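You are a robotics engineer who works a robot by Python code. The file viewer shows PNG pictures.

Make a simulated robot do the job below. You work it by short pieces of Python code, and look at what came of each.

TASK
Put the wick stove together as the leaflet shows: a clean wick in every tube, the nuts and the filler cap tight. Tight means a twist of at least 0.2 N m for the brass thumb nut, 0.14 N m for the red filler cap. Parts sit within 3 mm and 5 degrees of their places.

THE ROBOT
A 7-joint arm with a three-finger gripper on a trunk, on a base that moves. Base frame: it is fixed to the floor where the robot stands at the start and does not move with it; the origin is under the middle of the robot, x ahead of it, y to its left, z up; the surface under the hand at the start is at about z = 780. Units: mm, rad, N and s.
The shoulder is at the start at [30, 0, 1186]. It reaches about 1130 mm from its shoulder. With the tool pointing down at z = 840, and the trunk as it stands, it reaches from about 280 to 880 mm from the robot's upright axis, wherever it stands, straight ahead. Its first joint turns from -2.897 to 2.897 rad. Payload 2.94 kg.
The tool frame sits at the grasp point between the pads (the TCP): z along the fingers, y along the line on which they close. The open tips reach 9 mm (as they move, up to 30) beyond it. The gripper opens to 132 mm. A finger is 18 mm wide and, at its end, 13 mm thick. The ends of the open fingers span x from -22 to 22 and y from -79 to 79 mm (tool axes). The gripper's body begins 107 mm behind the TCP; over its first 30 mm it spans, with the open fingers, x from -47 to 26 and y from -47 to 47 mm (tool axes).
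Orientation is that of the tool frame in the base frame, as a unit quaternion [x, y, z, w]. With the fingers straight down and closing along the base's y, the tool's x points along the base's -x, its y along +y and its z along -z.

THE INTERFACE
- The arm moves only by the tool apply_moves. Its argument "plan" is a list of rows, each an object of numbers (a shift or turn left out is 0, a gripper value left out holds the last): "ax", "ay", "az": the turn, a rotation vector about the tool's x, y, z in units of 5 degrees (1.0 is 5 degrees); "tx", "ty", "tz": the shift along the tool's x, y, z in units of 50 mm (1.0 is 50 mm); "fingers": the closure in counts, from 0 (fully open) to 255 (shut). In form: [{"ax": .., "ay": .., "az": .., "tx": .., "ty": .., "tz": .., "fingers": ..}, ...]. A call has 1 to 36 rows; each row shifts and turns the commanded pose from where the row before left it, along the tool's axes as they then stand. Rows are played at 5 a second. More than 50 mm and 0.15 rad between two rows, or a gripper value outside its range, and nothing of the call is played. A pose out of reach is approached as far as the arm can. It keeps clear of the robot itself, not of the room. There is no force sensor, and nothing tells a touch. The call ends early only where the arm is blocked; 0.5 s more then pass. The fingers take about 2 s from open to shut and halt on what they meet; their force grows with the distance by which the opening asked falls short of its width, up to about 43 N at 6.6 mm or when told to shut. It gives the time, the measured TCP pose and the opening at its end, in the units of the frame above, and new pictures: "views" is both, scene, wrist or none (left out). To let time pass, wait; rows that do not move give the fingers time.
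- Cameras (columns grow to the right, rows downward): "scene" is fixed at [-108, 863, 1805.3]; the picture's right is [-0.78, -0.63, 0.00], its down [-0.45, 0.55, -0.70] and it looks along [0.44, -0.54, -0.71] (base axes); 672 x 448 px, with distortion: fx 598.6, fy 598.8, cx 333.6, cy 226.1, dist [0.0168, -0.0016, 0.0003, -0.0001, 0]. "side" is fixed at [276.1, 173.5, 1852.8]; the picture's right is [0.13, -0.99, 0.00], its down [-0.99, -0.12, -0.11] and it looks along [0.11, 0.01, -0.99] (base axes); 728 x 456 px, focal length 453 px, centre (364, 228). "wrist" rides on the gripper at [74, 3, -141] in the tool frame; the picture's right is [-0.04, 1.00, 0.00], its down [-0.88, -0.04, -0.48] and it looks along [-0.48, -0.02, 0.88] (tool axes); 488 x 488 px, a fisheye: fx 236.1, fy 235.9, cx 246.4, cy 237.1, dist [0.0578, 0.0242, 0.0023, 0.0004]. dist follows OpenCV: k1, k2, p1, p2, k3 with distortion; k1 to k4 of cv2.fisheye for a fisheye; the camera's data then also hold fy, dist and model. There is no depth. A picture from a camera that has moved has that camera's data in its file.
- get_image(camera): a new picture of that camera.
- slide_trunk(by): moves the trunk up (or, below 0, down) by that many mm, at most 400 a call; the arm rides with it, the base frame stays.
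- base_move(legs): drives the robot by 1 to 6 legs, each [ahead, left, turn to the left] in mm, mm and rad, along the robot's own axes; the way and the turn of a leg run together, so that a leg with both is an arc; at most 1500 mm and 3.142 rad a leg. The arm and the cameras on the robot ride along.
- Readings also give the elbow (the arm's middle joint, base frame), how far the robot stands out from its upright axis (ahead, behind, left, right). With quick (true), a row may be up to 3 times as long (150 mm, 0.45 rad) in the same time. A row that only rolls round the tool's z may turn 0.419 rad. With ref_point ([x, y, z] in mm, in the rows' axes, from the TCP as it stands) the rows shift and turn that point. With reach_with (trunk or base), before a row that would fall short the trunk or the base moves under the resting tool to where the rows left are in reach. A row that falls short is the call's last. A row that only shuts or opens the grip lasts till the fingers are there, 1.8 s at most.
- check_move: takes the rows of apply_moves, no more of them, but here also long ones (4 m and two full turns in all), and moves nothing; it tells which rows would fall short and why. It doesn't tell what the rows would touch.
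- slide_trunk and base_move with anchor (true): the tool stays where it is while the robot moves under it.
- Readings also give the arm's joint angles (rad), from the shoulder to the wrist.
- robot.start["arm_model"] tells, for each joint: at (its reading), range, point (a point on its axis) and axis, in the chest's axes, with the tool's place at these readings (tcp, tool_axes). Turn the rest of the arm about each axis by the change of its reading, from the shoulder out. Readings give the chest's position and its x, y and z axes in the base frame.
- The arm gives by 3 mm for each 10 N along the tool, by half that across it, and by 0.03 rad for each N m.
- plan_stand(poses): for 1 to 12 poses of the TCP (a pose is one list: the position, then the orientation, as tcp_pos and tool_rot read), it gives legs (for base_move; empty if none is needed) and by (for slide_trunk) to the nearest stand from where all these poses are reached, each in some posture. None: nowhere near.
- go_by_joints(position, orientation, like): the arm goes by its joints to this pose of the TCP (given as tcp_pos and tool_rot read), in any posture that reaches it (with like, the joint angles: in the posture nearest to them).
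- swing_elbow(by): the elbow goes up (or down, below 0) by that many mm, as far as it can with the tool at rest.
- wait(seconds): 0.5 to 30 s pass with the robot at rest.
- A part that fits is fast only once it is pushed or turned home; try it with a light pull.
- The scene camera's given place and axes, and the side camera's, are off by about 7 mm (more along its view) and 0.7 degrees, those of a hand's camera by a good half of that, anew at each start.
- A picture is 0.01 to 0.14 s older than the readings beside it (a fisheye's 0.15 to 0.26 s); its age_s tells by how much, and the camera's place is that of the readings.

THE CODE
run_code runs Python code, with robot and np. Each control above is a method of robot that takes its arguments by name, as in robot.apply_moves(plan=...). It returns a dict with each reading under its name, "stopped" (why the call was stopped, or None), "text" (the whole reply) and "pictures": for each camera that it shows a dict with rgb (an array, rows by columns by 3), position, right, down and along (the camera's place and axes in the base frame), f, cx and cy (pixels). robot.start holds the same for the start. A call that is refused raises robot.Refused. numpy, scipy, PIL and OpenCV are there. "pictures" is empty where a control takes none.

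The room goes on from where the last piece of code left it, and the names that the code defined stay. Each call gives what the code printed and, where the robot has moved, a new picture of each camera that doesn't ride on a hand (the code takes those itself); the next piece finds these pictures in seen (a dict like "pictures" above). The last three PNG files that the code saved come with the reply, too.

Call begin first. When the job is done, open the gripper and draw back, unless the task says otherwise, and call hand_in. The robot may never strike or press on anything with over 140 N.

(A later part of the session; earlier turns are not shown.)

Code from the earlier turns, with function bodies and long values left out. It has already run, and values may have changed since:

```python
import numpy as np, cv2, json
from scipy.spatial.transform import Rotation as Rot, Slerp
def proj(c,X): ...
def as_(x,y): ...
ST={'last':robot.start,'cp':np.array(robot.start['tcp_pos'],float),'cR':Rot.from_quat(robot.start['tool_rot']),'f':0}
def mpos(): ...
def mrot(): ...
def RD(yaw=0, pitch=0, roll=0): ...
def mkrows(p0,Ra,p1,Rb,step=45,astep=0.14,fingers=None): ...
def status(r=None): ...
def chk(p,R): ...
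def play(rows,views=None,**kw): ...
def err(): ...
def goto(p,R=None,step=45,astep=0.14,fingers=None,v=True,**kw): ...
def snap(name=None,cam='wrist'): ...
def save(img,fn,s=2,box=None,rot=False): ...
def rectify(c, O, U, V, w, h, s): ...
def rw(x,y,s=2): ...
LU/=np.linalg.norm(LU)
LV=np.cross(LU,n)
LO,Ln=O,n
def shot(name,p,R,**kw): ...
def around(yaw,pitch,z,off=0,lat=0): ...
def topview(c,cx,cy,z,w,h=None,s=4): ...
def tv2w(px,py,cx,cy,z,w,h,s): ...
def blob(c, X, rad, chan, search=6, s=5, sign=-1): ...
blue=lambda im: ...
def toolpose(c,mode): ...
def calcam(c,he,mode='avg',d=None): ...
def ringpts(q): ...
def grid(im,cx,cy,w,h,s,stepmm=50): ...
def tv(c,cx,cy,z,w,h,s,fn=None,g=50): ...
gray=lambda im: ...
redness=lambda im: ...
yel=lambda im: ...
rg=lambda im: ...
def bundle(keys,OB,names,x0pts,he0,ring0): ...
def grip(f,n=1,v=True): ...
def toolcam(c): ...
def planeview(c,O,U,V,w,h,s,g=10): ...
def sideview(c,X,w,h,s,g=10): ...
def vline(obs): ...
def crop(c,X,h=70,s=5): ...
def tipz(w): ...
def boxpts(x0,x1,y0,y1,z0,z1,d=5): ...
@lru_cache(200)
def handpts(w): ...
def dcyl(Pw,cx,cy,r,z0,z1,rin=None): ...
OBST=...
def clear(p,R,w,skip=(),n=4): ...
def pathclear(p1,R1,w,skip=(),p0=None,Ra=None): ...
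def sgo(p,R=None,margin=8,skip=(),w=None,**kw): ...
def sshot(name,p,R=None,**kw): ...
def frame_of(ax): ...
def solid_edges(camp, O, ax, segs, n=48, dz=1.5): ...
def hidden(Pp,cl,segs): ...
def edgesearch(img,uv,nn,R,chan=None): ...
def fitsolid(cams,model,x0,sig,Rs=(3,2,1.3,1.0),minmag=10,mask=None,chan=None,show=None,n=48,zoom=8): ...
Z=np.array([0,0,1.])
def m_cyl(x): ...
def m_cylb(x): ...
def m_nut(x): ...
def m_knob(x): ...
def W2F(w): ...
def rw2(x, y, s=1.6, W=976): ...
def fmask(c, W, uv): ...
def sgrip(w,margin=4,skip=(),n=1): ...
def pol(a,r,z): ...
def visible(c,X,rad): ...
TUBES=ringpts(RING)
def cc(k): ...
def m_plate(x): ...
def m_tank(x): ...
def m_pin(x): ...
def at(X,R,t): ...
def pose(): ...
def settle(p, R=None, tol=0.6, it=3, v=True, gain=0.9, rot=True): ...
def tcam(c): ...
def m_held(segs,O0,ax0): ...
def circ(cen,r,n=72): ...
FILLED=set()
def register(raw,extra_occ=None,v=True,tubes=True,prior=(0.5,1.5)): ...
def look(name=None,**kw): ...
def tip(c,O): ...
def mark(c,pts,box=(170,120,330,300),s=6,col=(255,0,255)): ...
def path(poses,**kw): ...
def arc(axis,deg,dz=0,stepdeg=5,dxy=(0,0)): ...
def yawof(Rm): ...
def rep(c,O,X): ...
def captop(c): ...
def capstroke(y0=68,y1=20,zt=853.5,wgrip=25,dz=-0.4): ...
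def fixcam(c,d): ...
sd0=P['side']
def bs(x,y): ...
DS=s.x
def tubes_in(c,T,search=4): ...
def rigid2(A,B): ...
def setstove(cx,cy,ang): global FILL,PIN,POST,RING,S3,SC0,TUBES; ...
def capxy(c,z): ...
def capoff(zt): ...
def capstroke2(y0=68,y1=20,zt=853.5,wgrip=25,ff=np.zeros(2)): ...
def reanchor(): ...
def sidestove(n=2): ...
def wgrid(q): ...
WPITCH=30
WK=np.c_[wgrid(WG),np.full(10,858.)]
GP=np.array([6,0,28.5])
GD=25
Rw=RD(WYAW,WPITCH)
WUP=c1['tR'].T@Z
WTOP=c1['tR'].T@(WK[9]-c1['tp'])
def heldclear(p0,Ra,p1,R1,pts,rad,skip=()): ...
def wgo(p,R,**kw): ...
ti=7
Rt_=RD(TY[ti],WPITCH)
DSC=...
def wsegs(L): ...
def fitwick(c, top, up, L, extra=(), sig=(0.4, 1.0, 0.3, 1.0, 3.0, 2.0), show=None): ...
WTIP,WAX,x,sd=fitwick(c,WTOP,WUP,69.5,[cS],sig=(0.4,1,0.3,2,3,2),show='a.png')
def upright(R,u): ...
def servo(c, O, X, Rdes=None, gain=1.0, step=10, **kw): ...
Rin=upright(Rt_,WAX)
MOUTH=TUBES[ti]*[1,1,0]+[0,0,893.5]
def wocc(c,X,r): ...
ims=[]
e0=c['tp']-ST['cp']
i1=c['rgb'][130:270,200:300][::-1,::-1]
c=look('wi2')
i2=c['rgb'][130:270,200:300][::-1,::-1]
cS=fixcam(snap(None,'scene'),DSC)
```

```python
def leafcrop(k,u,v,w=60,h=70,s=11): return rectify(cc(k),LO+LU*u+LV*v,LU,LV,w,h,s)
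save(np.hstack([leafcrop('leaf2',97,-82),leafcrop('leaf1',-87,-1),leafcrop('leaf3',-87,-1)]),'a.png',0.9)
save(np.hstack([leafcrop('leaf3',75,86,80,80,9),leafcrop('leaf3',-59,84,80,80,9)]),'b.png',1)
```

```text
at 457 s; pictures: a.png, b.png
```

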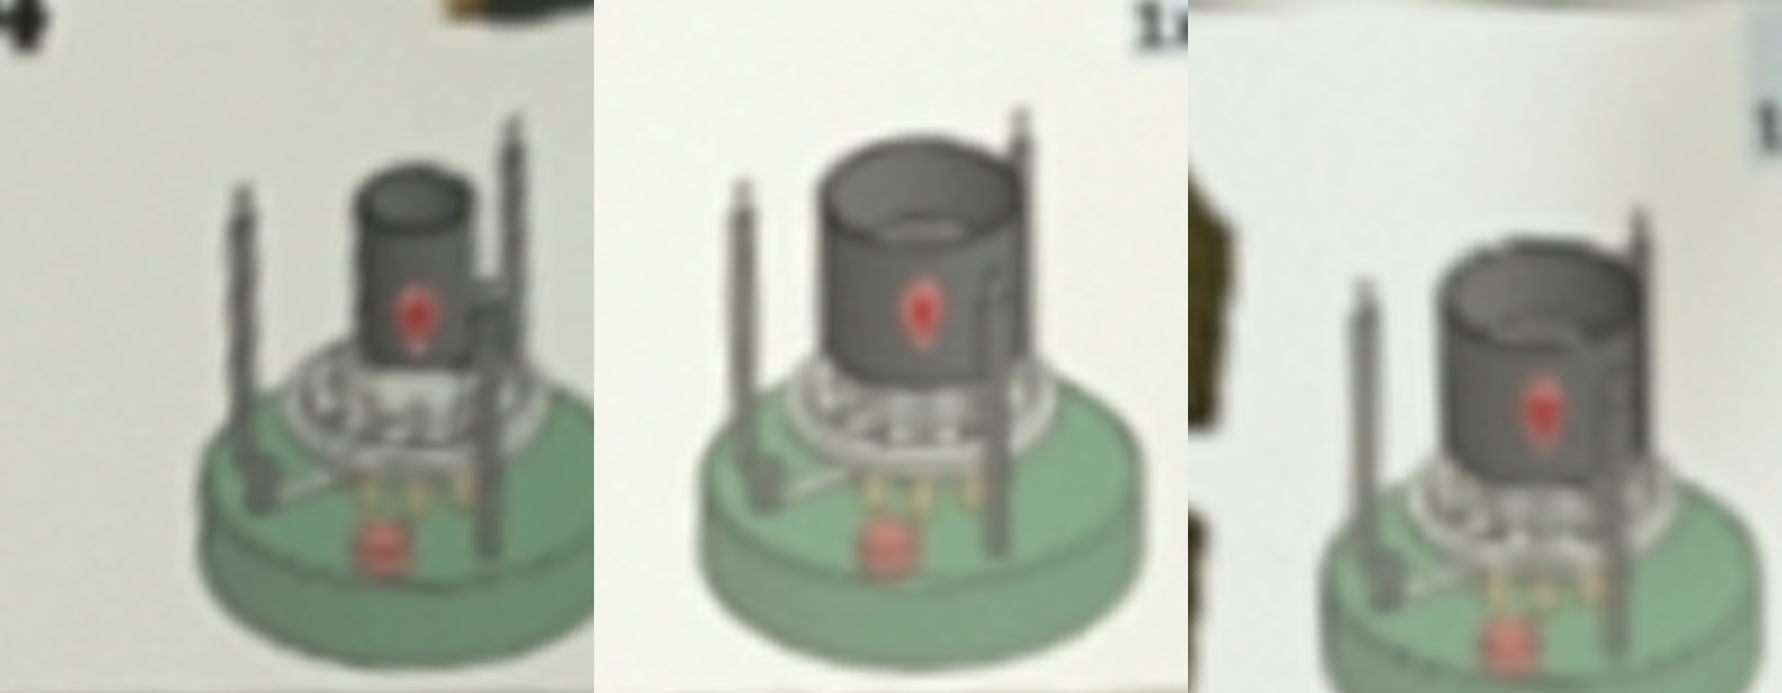

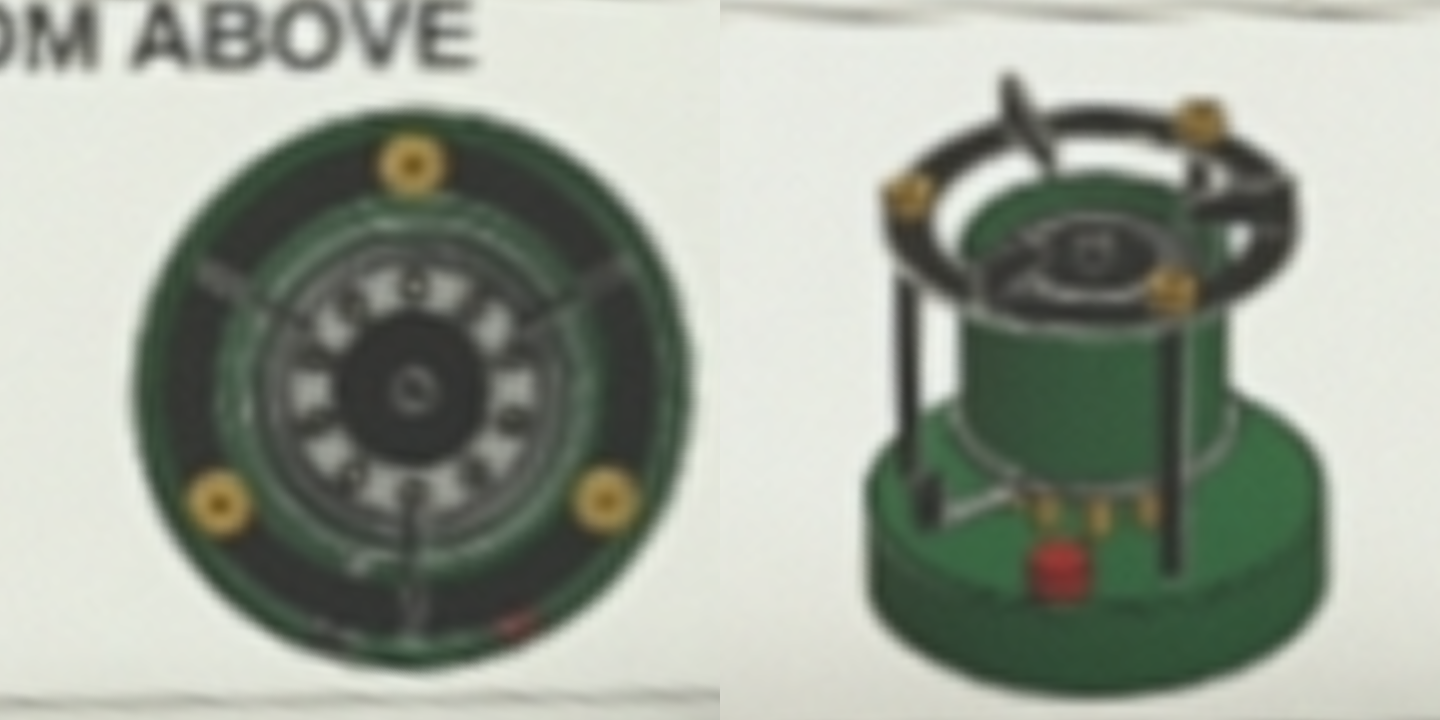

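```python
OBST['sw7']=(*TUBES[7,:2],4.5,893,920)
TH=np.array([0,-6.0,27.])
for yaw in range(-140,-60,15):
    R=RD(yaw,0); print(yaw,clear(at([*TUBES[7,:2],912],R,TH),R,0,('sw7',),2))
```

```text
-140 [(11.5, 'tips', 'rim'), (14.5, 'tips', 'boss')]
-125 [(11.5, 'tips', 'rim'), (14.0, 'tips', 'boss')]
-110 [(11.5, 'tips', 'rim'), (13.5, 'tips', 'boss')]
-95 [(11.5, 'tips', 'rim'), (13.5, 'tips', 'boss')]
-80 [(11.5, 'tips', 'rim'), (13.5, 'tips', 'boss')]
-65 [(11.5, 'tips', 'rim'), (13.5, 'tips', 'boss')]
at 457 s; pictures: none, as the robot has not moved
```

```python
grip(W2F(2)); Rv=RD(-102,0); X=TUBES[7]*[1,1,0]
sgo(at(X+[0,0,950],Rv,TH),Rv); c=look(); servo(c,TH,X+[0,0,926],Rv); c=look(); e0=c['tp']-ST['cp']; print(tip(c,TH)-X)
for dz in [3,3,2,2,2,2]:
    goto(ST['cp']+[0,0,-dz],step=4,v=False); c=look(v=False); e=c['tp']-ST['cp']-e0; print(dz,tip(c,TH)-X,e)
    if e[2]>3.2: break
i1=c['rgb'][130:270,200:300][::-1,::-1]
goto(ST['cp']+[0,0,50],step=15); c=look(); i2=c['rgb'][130:270,200:300][::-1,::-1]
save(np.hstack([i1,i2]),'a.png',6)
cS=fixcam(snap(None,'scene'),DSC)
save(np.hstack([sideview(c,MOUTH+[0,0,10],30,60,14,g=5),sideview(cS,MOUTH+[0,0,10],30,60,14,g=5)]),'b.png',1)
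```

```text
grip 251 w 0.0 t 457.8
clear (29.4, 'tips', 'postR', np.float64(0.17))
t 459.1 tcp [430.6, 53.1, 976.8] err [ 1.15 -1.68 -0.2 ] [ 0.32 -0.03  0.07] w 0.0
register n 8 d [-0.73  0.6  -0.05  0.16  0.41 -0.67] rms px 0.09
register n 8 d [ 0.   -0.87  0.14 -0.34  0.04 -0.53] rms px 0.08
[ -0.25  -0.   926.81]
3 [  0.01  -0.   923.56] [ 0.27 -0.01 -0.25]
3 [  0.13  -0.07 921.  ] [ 0.41 -0.09  0.19]
2 [ -0.49  -0.71 918.71] [-0.24 -0.71 -0.1 ]
2 [ -0.28   0.04 918.23] [-0.02  0.03  1.42]
2 [  0.09  -0.06 918.28] [ 0.38 -0.04  3.47]
t 467.9 tcp [429.7, 55.1, 991.0] err [ 0.11 -0.06 -0.45] [0.45 0.2  0.16] w 0.0
register n 9 d [-0.44 -0.25  0.19 -0.31  0.34 -0.99] rms px 0.09
at 468 s; pictures: scene, side, a.png, b.png
```

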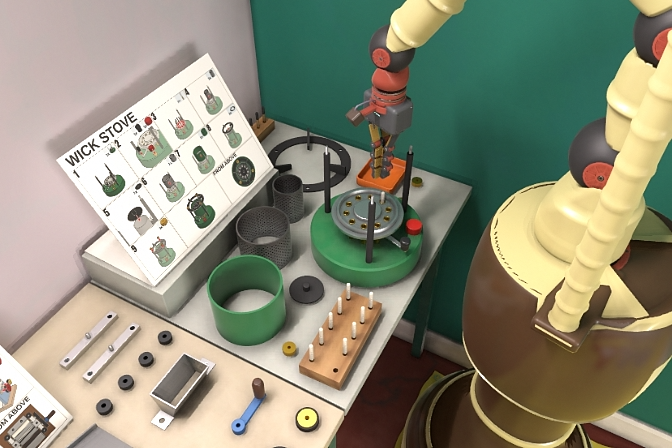

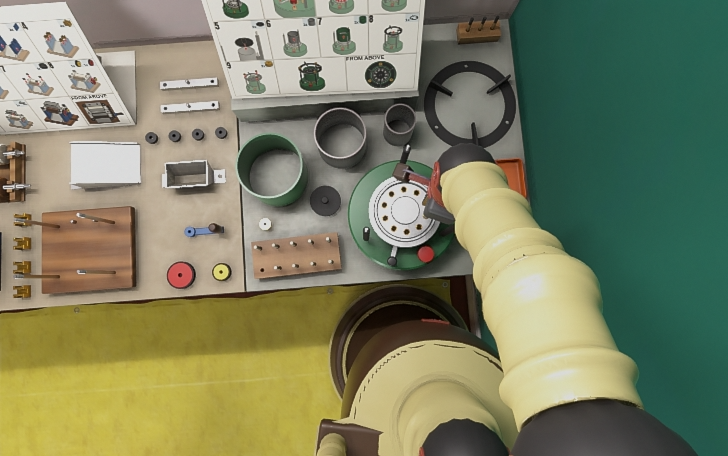

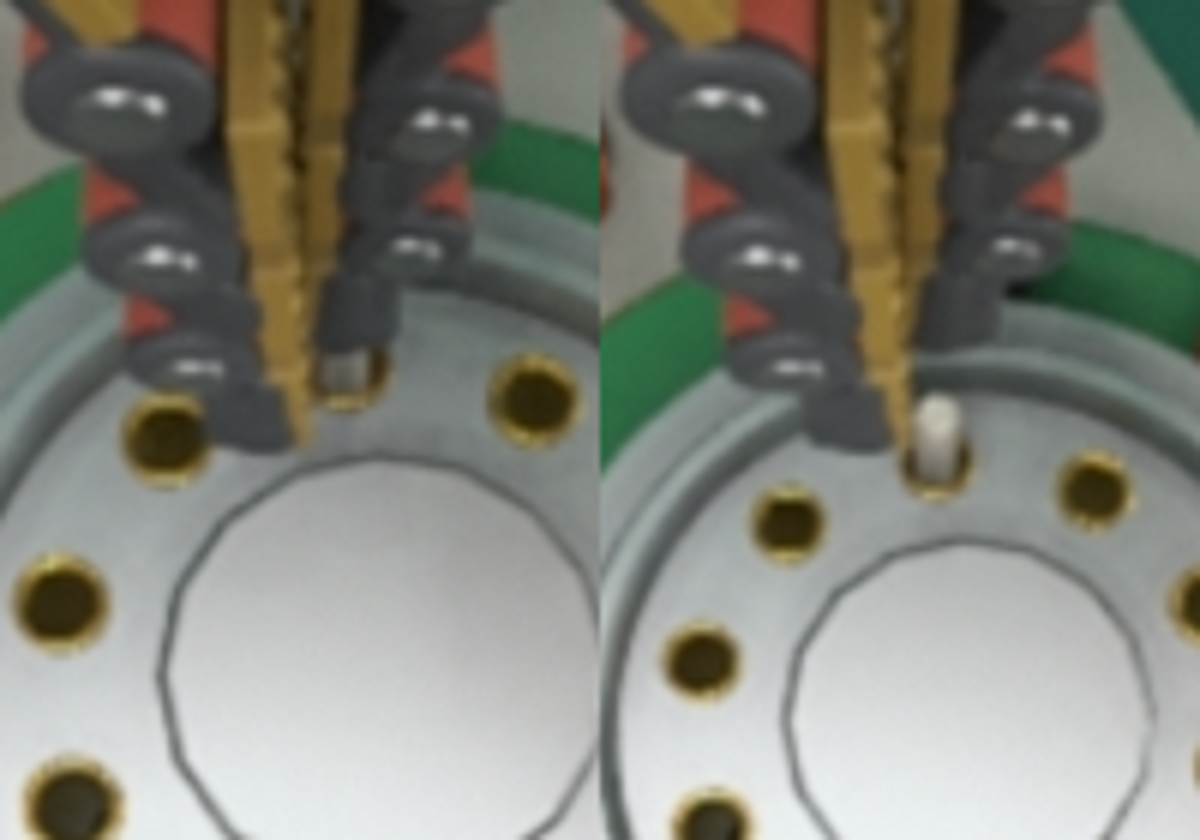

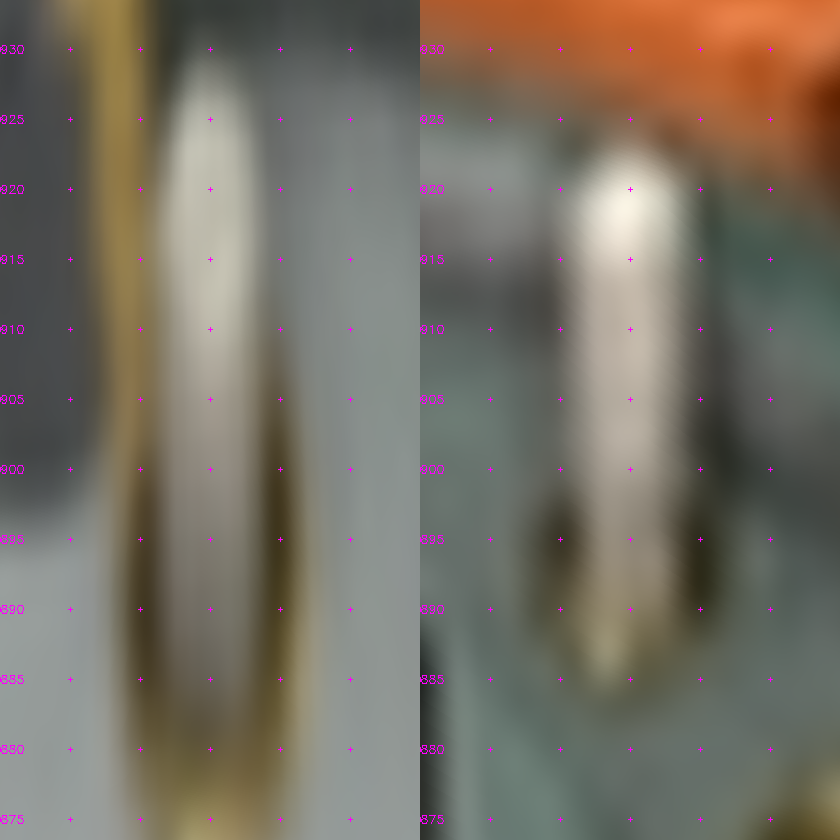

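```python
ORDER=[6,5,8,4,9,3,0,2,1]; PLAN={}
bak=dict(OBST); WT0=GP-46*np.array([-.5,0,-.866])
for ti in ORDER:
    opts=[]
    for yaw in range(-146,-68,4):
        R=RD(yaw,WPITCH); dep=None
        low=[k for k in OBST if k.startswith(('sw','plate','rim','boss'))]
        pc=min(clear(at([*TUBES[ti,:2],893.5+h],R,WT0),R,14,low,1)[0][0] for h in(-28,0,35))
        if pc<9: continue
        for d in range(28,6,-2):
            cl=clear(at([*TUBES[ti,:2],893.5-d],R,WT0),R,14,(),1)[0]
            if cl[0]>=3: dep=d;break
        if dep: opts.append((dep+min(pc,18)*0.5-abs(yaw+105)*0.03,yaw,dep,pc))
    opts.sort(reverse=True); PLAN[ti]=opts[0][1:3]; print(ti,[o[1:] for o in opts[:4]])
    OBST['sw%d'%ti]=(*TUBES[ti,:2],4.5,893,920)
OBST.clear(); OBST.update(bak)
```

```text
6 [(-114, 28, 20.6), (-118, 28, 23.7), (-122, 28, 22.8), (-126, 28, 22.3)]
5 [(-138, 28, 26.8), (-142, 28, 30.4), (-146, 28, 33.6), (-130, 22, 19.1)]
8 [(-94, 28, 21.9), (-90, 28, 26.6), (-86, 28, 30.6), (-82, 28, 34.5)]
4 [(-134, 26, 14.0), (-142, 24, 20.3), (-146, 24, 21.4), (-138, 24, 17.2)]
9 [(-78, 22, 18.6), (-74, 22, 20.3), (-82, 22, 15.7), (-90, 24, 10.1)]
3 [(-126, 28, 18.4), (-130, 28, 19.8), (-134, 28, 20.4), (-122, 28, 17.2)]
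0 [(-82, 26, 15.7), (-78, 26, 15.7), (-70, 26, 16.1), (-74, 26, 15.7)]
2 [(-130, 28, 39.9), (-134, 28, 36.4), (-138, 28, 32.6), (-142, 28, 28.6)]
1 [(-90, 26, 30.8), (-86, 26, 30.3), (-82, 26, 29.5), (-78, 26, 29.0)]
at 468 s; pictures: none, as the robot has not moved
```

```python
TAKEN=[9]
def boundary(c,tipO,ax):
    tc=toolcam(c); s=np.arange(18,40,0.1); uv=proj(tc,tipO+s[:,None]*ax).astype(np.float32); img=c['rgb'].astype(np.float32)
    v=np.mean([cv2.remap(img,uv[:,:1]+dx,uv[:,1:],cv2.INTER_CUBIC)[:,0] for dx in(-1,0,1)],0); q=v[:,2]/(v[:,0]+v[:,1]+1)
    g=q[16:]-q[:-16]; return s[8:-8][g.argmax()]
def leave_stove():
    sgo(ST['cp']*[1,1,0]+[0,0,max(ST['cp'][2],1000)],v=False)
    sgo(at(pol(70,150,985),RD(-100,WPITCH),GP),RD(-100,WPITCH),v=False)
def pickwick(i):
    global WTOP,WUP
    sgrip(20) if ST['last']['gripper_width']<19 else None
    p=at(WK[i]-[0,0,GD],Rw,GP)
    sgo(p+[0,0,130],Rw,v=False); sgo(p+[0,0,60],Rw,v=False); reanchor(); sgo(p+[0,0,35],Rw,step=20,v=False,margin=5)
    ST['last']=robot.wait(seconds=0.5); c=cc(snap()); offs=[]
    for j in TAKEN:
        X=WK[j]*[1,1,0]+[0,0,811.5]
        if visible(c,X,8) and abs(j%5-i%5)<=2:
            uv,W,sc_,rr=blob(c,X,4.7,gray,search=3); offs.append((W-X)[:2])
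    off=np.median(offs,0) if offs else np.zeros(2)
    print('wick',i,'hover err',c['tp']-p-[0,0,35],'holes off',np.round(offs,1).tolist())
    if np.abs(off).max()>2.5: raise RuntimeError('block moved?')
    goto(ST['cp']+(p-c['tp']),step=12,v=False); ST['last']=robot.wait(seconds=0.5); c0=cc(snap()); e=c0['tp']-p
    if np.abs(e).max()>1.0: goto(ST['cp']-e*0.8,v=False); ST['last']=robot.wait(seconds=0.5); c0=cc(snap())
    grip(W2F(11),0,v=False); w=grip(W2F(3.5),2,v=False); c1=cc(snap())
    tp=(c0['tp']+c1['tp'])/2; WUP=c1['tR'].T@Z; WTOP=c1['tR'].T@(WK[i]-tp); print(' at grip',c0['tp']-p,c1['tp']-p,'w',w)
    if abs(w-7.4)>1: raise RuntimeError('bad grip')
    goto(ST['cp']+[0,0,12],step=6,v=False); goto(ST['cp']+[0,0,48],step=12,v=False); TAKEN.append(i); del OBST['wick%d'%i]
    wgo(at([*WK[i,:2],985],Rw,GP),Rw,v=False)
    return c0,c1
def hoverwick(ti):
    global WTIP,WAX,MOUTH,Rin
    Rt_=RD(PLAN[ti][0],WPITCH); Rm=RD(-105,WPITCH); MOUTH=TUBES[ti]*[1,1,0]+[0,0,893.5]
    wgo(at(pol(70,150,990),Rm,GP),Rm,v=False); wgo(at(pol(70,10,990),Rm,GP),Rm,v=False)
    pT=at([*TUBES[ti,:2],975],Rt_,GP)
    t=robot.check_move(plan=mkrows(ST['cp'],ST['cR'],pT,Rt_)+mkrows(pT,Rt_,pT-[0,0,64],Rt_))['text']
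    if 'every row' not in t: raise RuntimeError(t)
    wgo(pT,Rt_,v=False); reanchor(); c=look(v=False)
    WTIP,WAX,x,sd=fitwick(c,WTOP,WUP,71.2,sig=(1.5,1,0.01,1.0,3,0.01),show='b.png'); print(' in hand',WTIP,'x',x,'bnd %.1f'%boundary(c,WTIP,WAX),'j7',ST['last']['joint angles'][6])
    if abs(x[0])>3.5 or abs(x[3])>3 or abs(x[4])>4: raise RuntimeError('odd wick pose')
    Rin=upright(Rt_,WAX)
    for it in range(4):
        servo(c,WTIP,MOUTH+[0,0,17],Rin); c=look(extra_occ=wocc,v=(it==0)); e=tip(c,WTIP)-MOUTH
        if np.abs(e[:2]).max()<0.45: break
    print(' hover',e)
    servo(c,WTIP,MOUTH+[0,0,4],Rin,gain=np.array([.6,.6,1])); c=look(extra_occ=wocc,v=False); print(' low',tip(c,WTIP)-MOUTH)
    cS=fixcam(snap(None,'scene'),DSC)
    return c,np.hstack([sideview(c,MOUTH+[0,0,10],24,60,9,g=5),sideview(cS,MOUTH+[0,0,10],24,60,9,g=5)])
def feedwick(ti,c):
    dep=PLAN[ti][1]; b0=boundary(c,WTIP,WAX); e0=c['tp']-ST['cp']; h=(tip(c,WTIP)-MOUTH)[2]; ims=[]
    for dz in [h+2,4,6,dep-12]:
        goto(ST['cp']+[0,0,-dz],step=4,v=False); c=look(extra_occ=wocc,v=False); e=c['tp']-ST['cp']-e0; b=boundary(c,WTIP,WAX)
        print('  feed',tip(c,WTIP)-MOUTH,'err',e,'bnd %.1f'%(b-b0)); ims.append(c['rgb'][160:250,225:275][::-1,::-1])
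        if e[2]>2.2 or (abs(b-b0)>1.5 and dz!=dep-12): save(np.hstack(ims),'w.png',6); raise RuntimeError('resistance')
    grip(W2F(14),2,v=False); goto(ST['cp']+[0,0,50],step=15,v=False); FILLED.add(ti); OBST['sw%d'%ti]=(*TUBES[ti,:2],4.5,893,920)
    c=look(v=False); cS=fixcam(snap(None,'scene'),DSC)
    return np.hstack([cv2.resize(ims[-1],None,fx=6,fy=6,interpolation=cv2.INTER_CUBIC),sideview(c,MOUTH+[0,0,15],24,60,9,g=5),sideview(cS,MOUTH+[0,0,15],24,60,9,g=5)])
leave_stove(); c0,c1=pickwick(4); c,im=hoverwick(6)
save(np.hstack([cv2.resize(k['rgb'][160:250,225:275][::-1,::-1],None,fx=6,fy=6,interpolation=cv2.INTER_CUBIC) for k in(c0,c1,c)]+[im]),'a.png',1)
```

```text
grip 216 w 19.9 t 472.3
wick 4 hover err [1.86 0.91 0.3 ] holes off [[1.9, 1.0]]
 at grip [ 0.28 -0.19 -0.05] [0.87 0.14 0.08] w 7.6
 in hand [29.09  0.84 68.55] x [ 0.28  0.92 -0.   -0.03 -0.53 71.2 ] bnd 24.2 j7 2.702
register n 8 d [-0.23  0.21 -0.05  0.05 -0.18 -0.47] rms px 0.06
 hover [-0.17  0.6  17.72]
 low [-0.42  0.54  4.29]
at 496 s; pictures: scene, side, b.png, a.png
```

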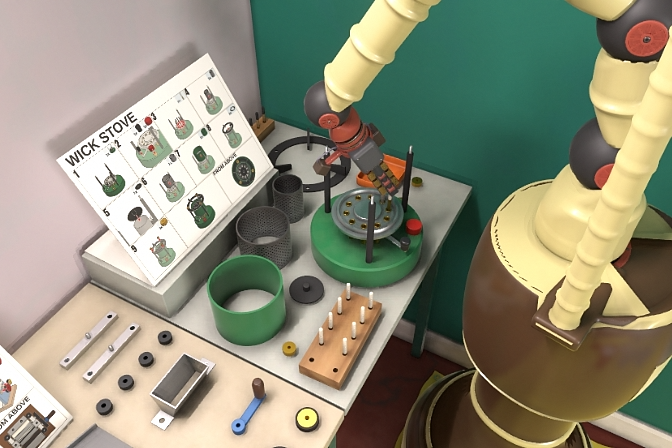

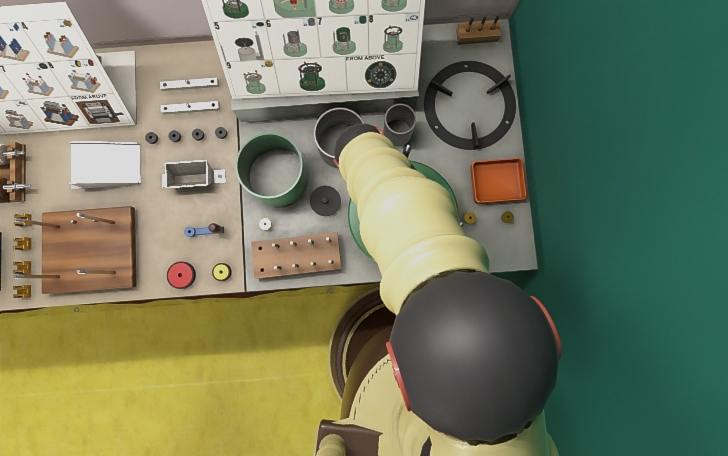

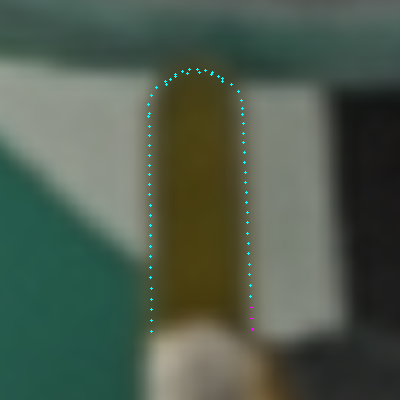

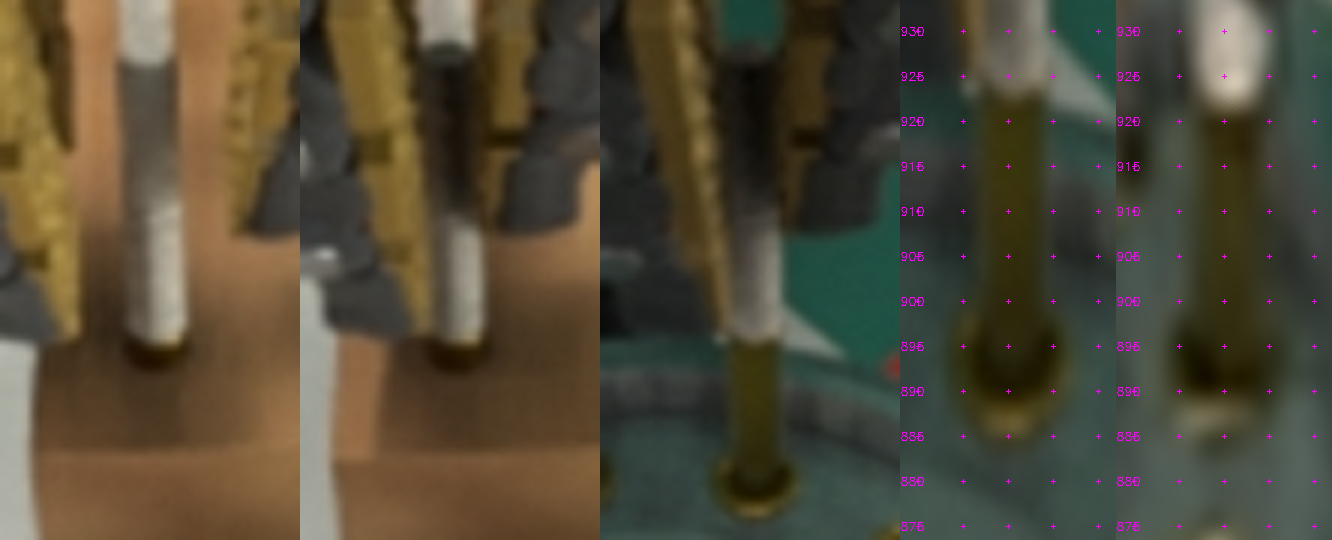

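```python
im=feedwick(6,c); save(im,'a.png',1.3)
S=fixcam(snap(None,'side'),DS); S0=fixcam(sd0,DS)
save(np.hstack([tv(S0,309,335,811.5,240,160,3),tv(S,309,335,811.5,240,160,3)]),'b.png',1)
for j in (4,9): print(blob(S,WK[j]*[1,1,0]+[0,0,811.5],4.7,gray,search=4)[1]-WK[j])
```

```text
feed [-0.62  0.71 -2.44] err [-0.25  0.3  -0.45] bnd 0.0
  feed [-0.29  0.94 -7.1 ] err [ 0.1   0.62 -1.12] bnd -0.2
  feed [ -0.22   0.88 -12.45] err [ 0.15  0.55 -0.47] bnd -0.2
  feed [ -0.37   0.87 -29.16] err [ 0.03  0.53 -1.18] bnd 2.9
[ -0.08   0.53 -46.5 ]
[ -0.06   0.64 -46.5 ]
at 504 s; pictures: scene, side, a.png, b.png
```

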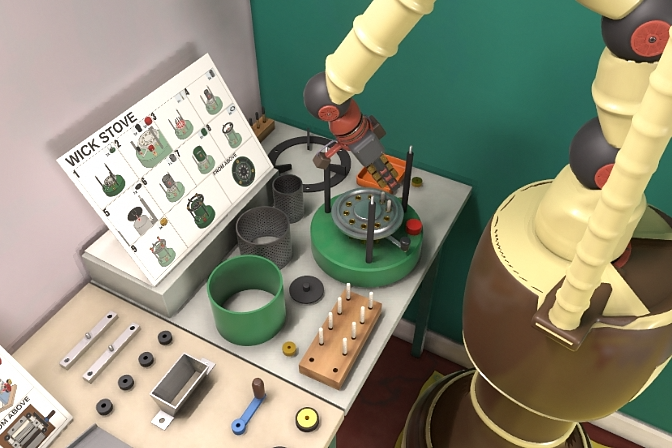

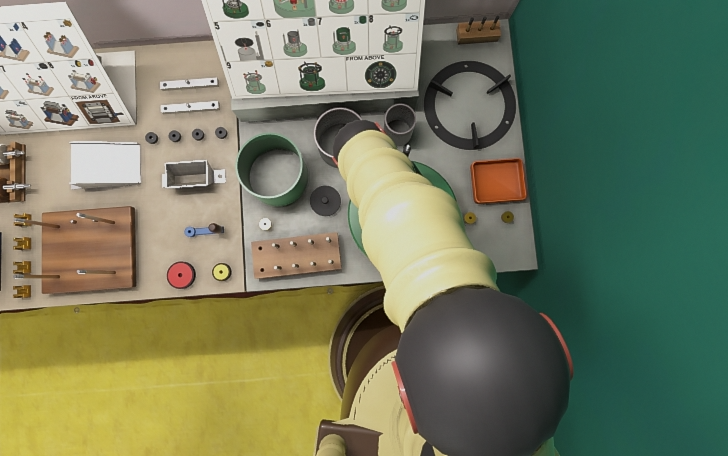

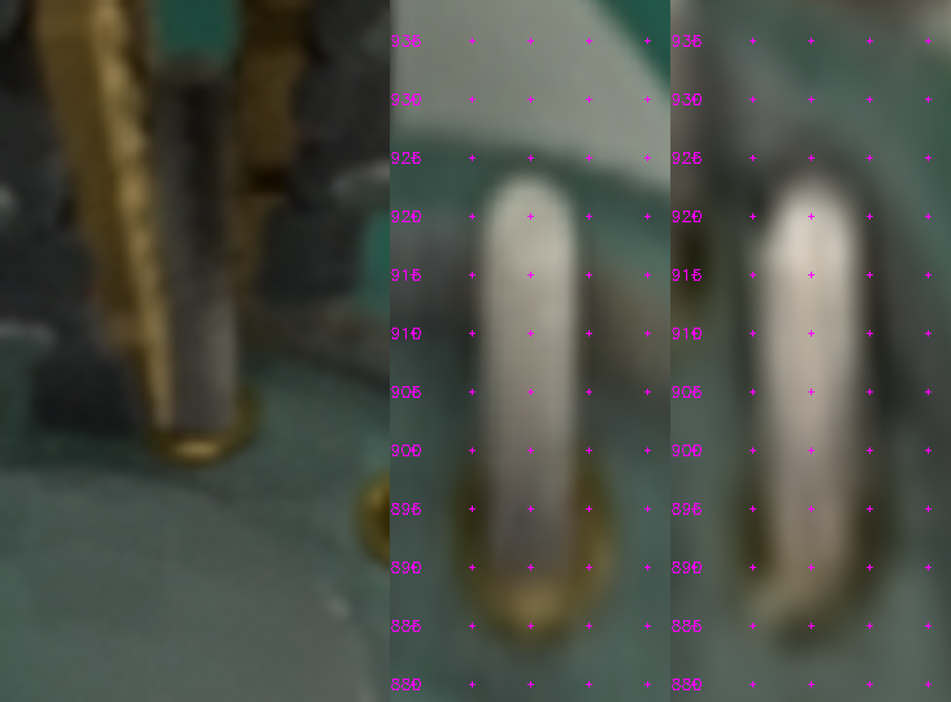

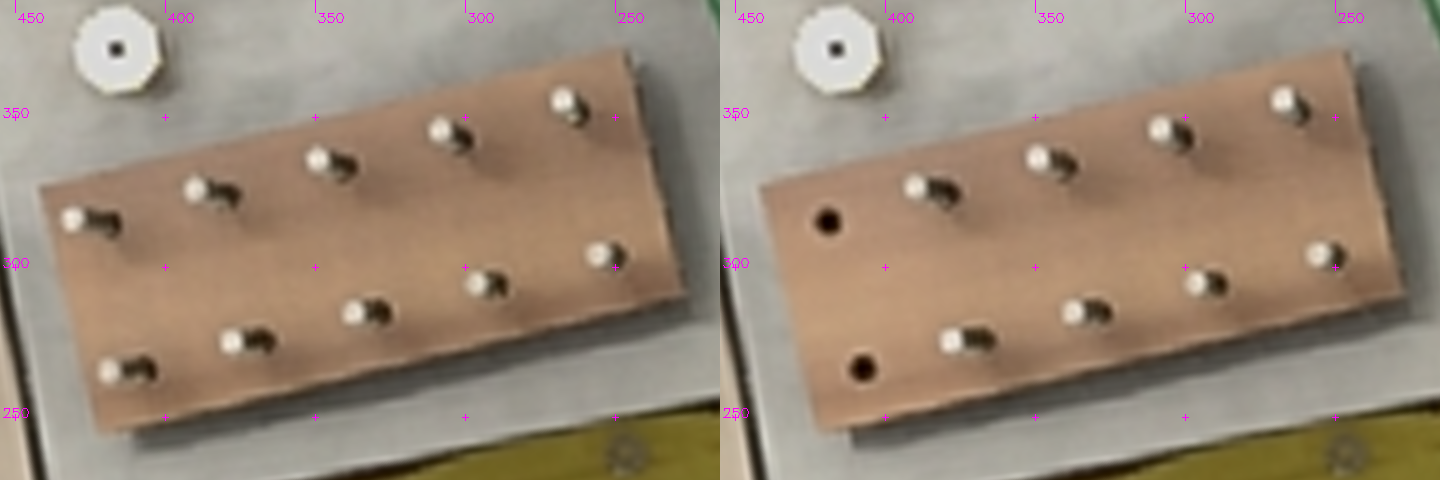

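```python
def dowick(i,ti):
    leave_stove(); c0,c1=pickwick(i); c,im=hoverwick(ti); save(im,'a.png',1); im2=feedwick(ti,c)
    return np.hstack([cv2.resize(c1['rgb'][160:250,225:275][::-1,::-1],None,fx=6,fy=6,interpolation=cv2.INTER_CUBIC),im,im2])
out=[]
for i,ti in [(8,5),(3,8)]: out.append(dowick(i,ti)); save(np.vstack(out),'w.png',1)
```

```text
grip 216 w 20.2 t 507.4
wick 8 hover err [-0.6  -0.79 -0.57] holes off [[0.5, 0.0], [0.1, -0.1]]
 at grip [ 0.7  -0.75 -0.79] [ 1.02 -0.03  0.26] w 7.8
 in hand [29.86 -0.   67.76] x [-0.38 -0.3   0.    0.03 -0.79 71.2 ] bnd 25.7 j7 2.915
register n 7 d [ 0.08  0.72  0.03 -0.4  -0.32 -1.55] rms px 0.10
 hover [-0.56 -0.29 16.63]
 low [-0.53  0.16  4.29]
  feed [ 0.17  0.29 -2.02] err [ 0.7   0.01 -0.01] bnd 0.0
  feed [ 0.49  0.43 -6.26] err [ 0.9   0.06 -0.24] bnd -0.7
  feed [  0.23   0.32 -11.75] err [ 0.83 -0.18  0.27] bnd -0.9
  feed [  0.05   0.58 -27.49] err [ 0.68 -0.02  0.53] bnd 0.2
grip 216 w 19.5 t 543.9
wick 3 hover err [ 0.81 -1.31  0.09] holes off [[1.5, -0.5], [1.0, -0.6], [1.3, -0.4]]
 at grip [-0.19  0.68 -0.67] [-0.88  1.29 -0.87] w 7.7
 in hand [27.81  1.14 68.29] x [-0.24 -0.23 -0.    0.2  -0.99 71.2 ] bnd 24.8 j7 2.48
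register n 6 d [-0.4   0.37  0.41 -0.02 -0.13 -0.45] rms px 0.09
 hover [ 0.28  0.24 17.93]
 low [0.25 0.44 3.88]
  feed [ 0.5   0.06 -1.8 ] err [ 0.36 -0.55  0.23] bnd 0.0
  feed [ 0.31  0.77 -5.28] err [ 0.29 -0.01  0.76] bnd -0.2
  feed [  0.58   0.82 -12.18] err [ 0.49  0.31 -0.17] bnd -0.2
  feed [  0.49   0.93 -27.78] err [0.32 0.46 0.23] bnd 1.3
at 571 s; pictures: scene, side, b.png, a.png, w.png
```

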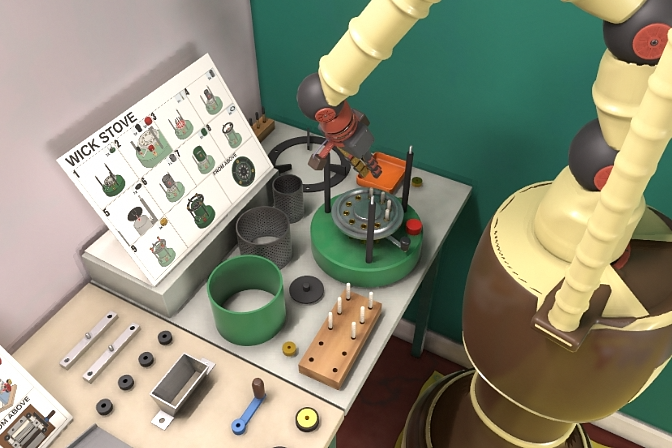

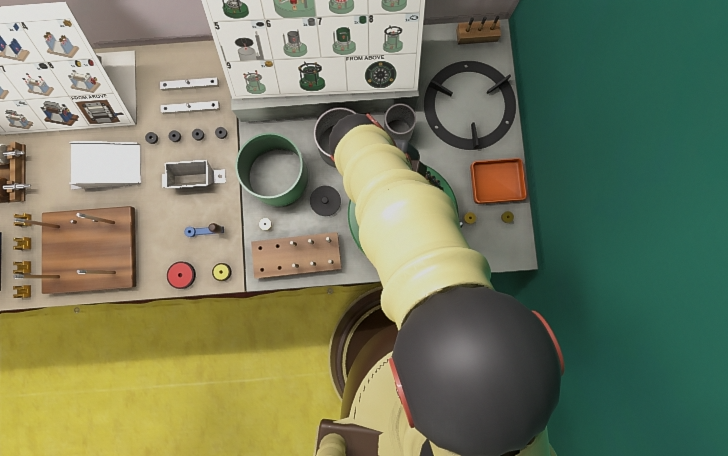

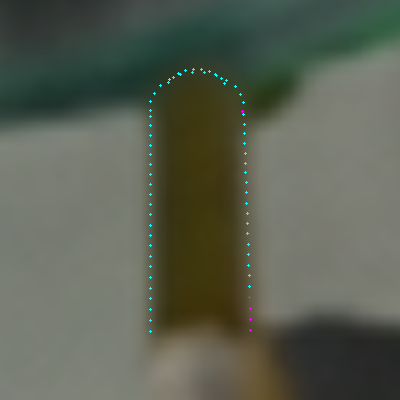

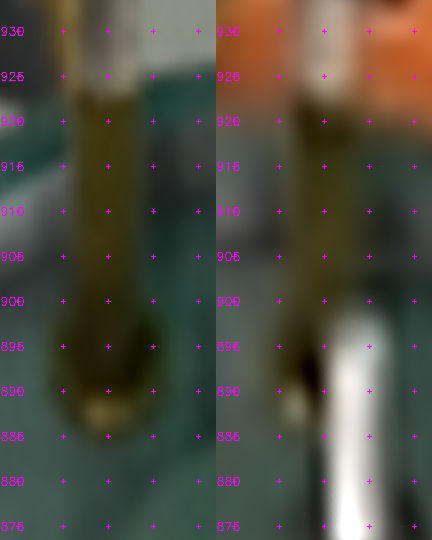

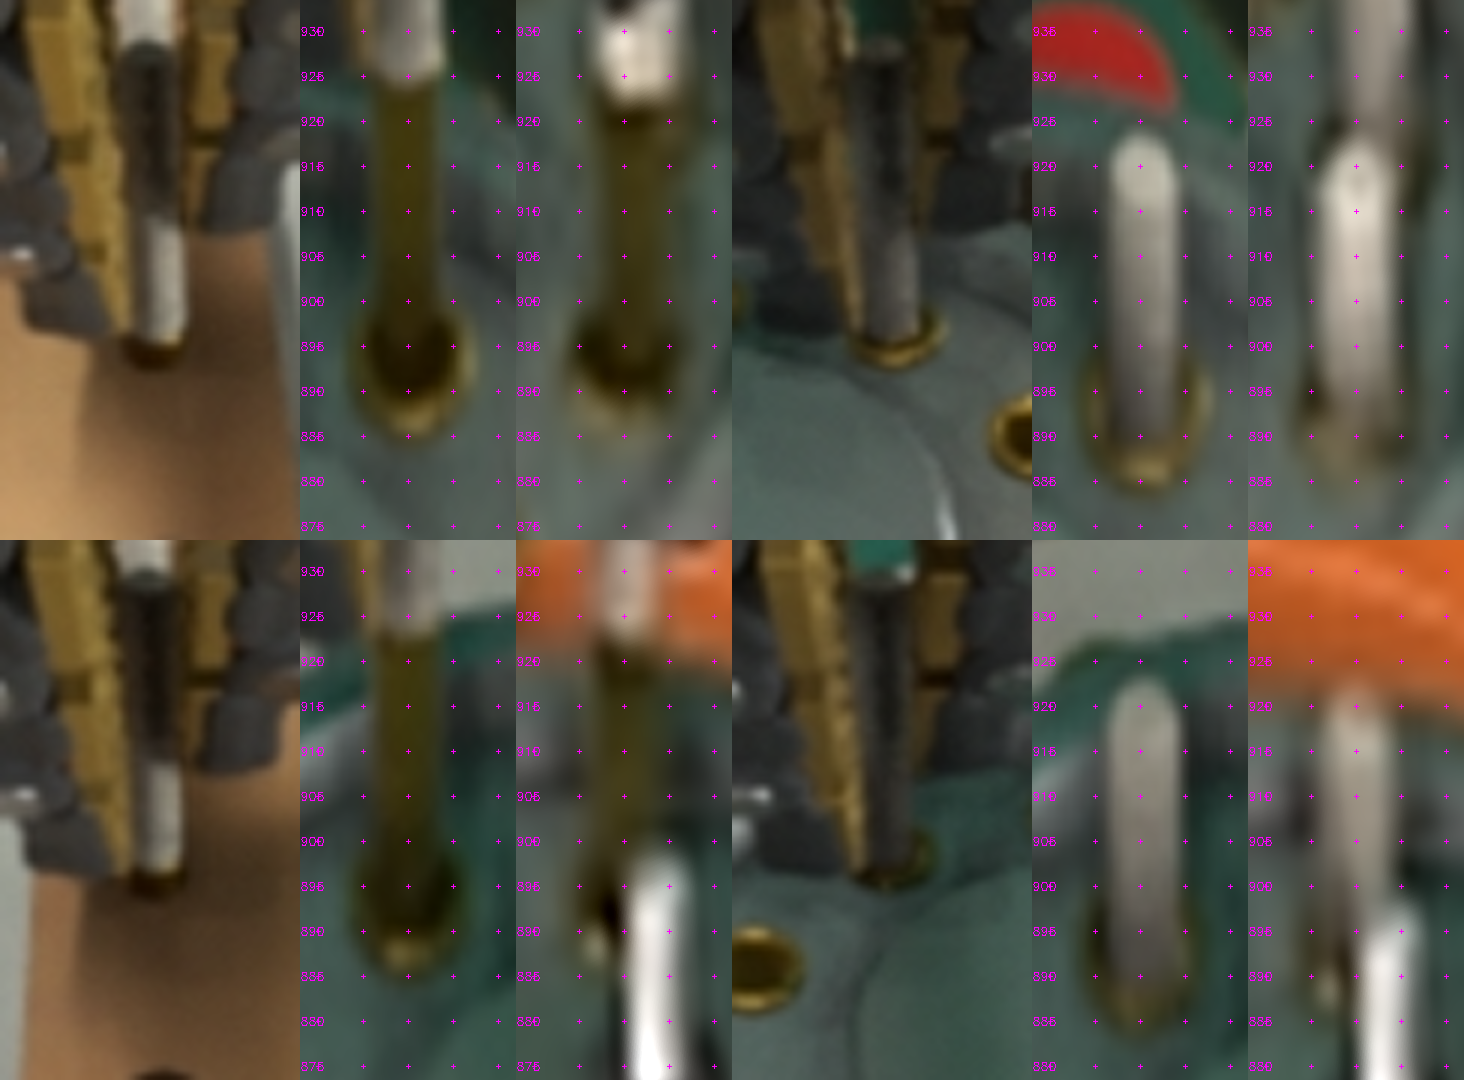

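```python
out=[]
for i,ti in [(7,4),(2,9),(6,3)]: out.append(dowick(i,ti)); save(np.vstack(out),'w.png',0.8)
```

```text
grip 216 w 19.7 t 574.8
wick 7 hover err [ 0.42  0.84 -0.27] holes off [[2.1, 0.0], [1.7, -0.3], [1.9, 0.3], [1.4, -0.1]]
 at grip [-0.96 -0.06 -0.72] [-0.37  0.83  0.34] w 7.7
 in hand [29.88  1.24 67.7 ] x [-1.26 -3.71 -0.    0.18 -3.71 71.2 ] bnd 25.8 j7 2.909
register n 5 d [-0.24  0.51  0.25  0.08 -0.09 -0.61] rms px 0.09
 hover [-0.25 -0.11 16.57]
 low [0.1  0.61 4.99]
  feed [ 0.18  0.58 -2.26] err [-0.22  0.01 -0.23] bnd 0.0
  feed [ 0.6   0.64 -6.8 ] err [ 0.15 -0.15 -0.75] bnd 0.0
  feed [  0.62   0.67 -12.14] err [ 0.26 -0.08 -0.11] bnd -0.1
  feed [  0.55   0.96 -25.52] err [0.18 0.29 0.51] bnd -0.4
grip 216 w 20.4 t 605.4
wick 2 hover err [0.19 0.15 0.24] holes off [[1.7, 0.5], [1.3, 0.2], [1.4, 0.7], [1.0, 0.4], [1.0, 0.9]]
 at grip [-0.7   0.41 -0.05] [-0.94  0.85  0.02] w 7.6
 in hand [28.4   1.16 68.91] x [ 0.24 -0.76 -0.    0.03 -1.07 71.2 ] bnd 24.7 j7 2.356
register n 4 d [ 0.16 -0.37  0.18 -0.27 -0.3  -0.21] rms px 0.04
 hover [ 0.15 -0.37 16.59]
 low [0.46 0.06 3.96]
  feed [-0.07  0.1  -2.02] err [-0.47 -0.12 -0.  ] bnd 0.0
  feed [ 0.28  0.54 -6.6 ] err [-0.13  0.39 -0.59] bnd 0.0
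  feed [ -0.2   -0.07 -12.56] err [-0.73 -0.26 -0.55] bnd -0.1
  feed [ -0.38   0.37 -22.24] err [-0.45  0.27 -0.22] bnd -0.1
grip 216 w 19.9 t 635.8
wick 6 hover err [-0.48  0.87  0.23] holes off [[1.5, 0.6], [1.0, 0.4], [1.2, 0.9], [0.8, 0.7]]
 at grip [-0.41  0.12  0.93] [-0.25 -0.05  1.35] w 7.6
 in hand [29.17  0.83 69.8 ] x [ 0.55  0.55 -0.   -0.01  0.09 71.2 ] bnd 25.7 j7 2.854
register n 3 d [ 0.35 -0.18  0.07 -0.33 -0.45 -0.34] rms px 0.06
 hover [ 0.65 -0.11 17.18]
 low [0.11 0.67 4.68]
  feed [-0.49  0.   -2.29] err [-0.63 -0.77 -0.27] bnd 0.0
  feed [-0.21  0.72 -5.86] err [-0.31  0.    0.15] bnd 0.0
  feed [ -0.03   0.59 -12.36] err [-0.09 -0.12 -0.37] bnd -0.1
  feed [ -0.24   0.06 -28.34] err [-0.4  -0.84 -0.31] bnd 0.7
at 665 s; pictures: scene, side, b.png, a.png, w.png
```

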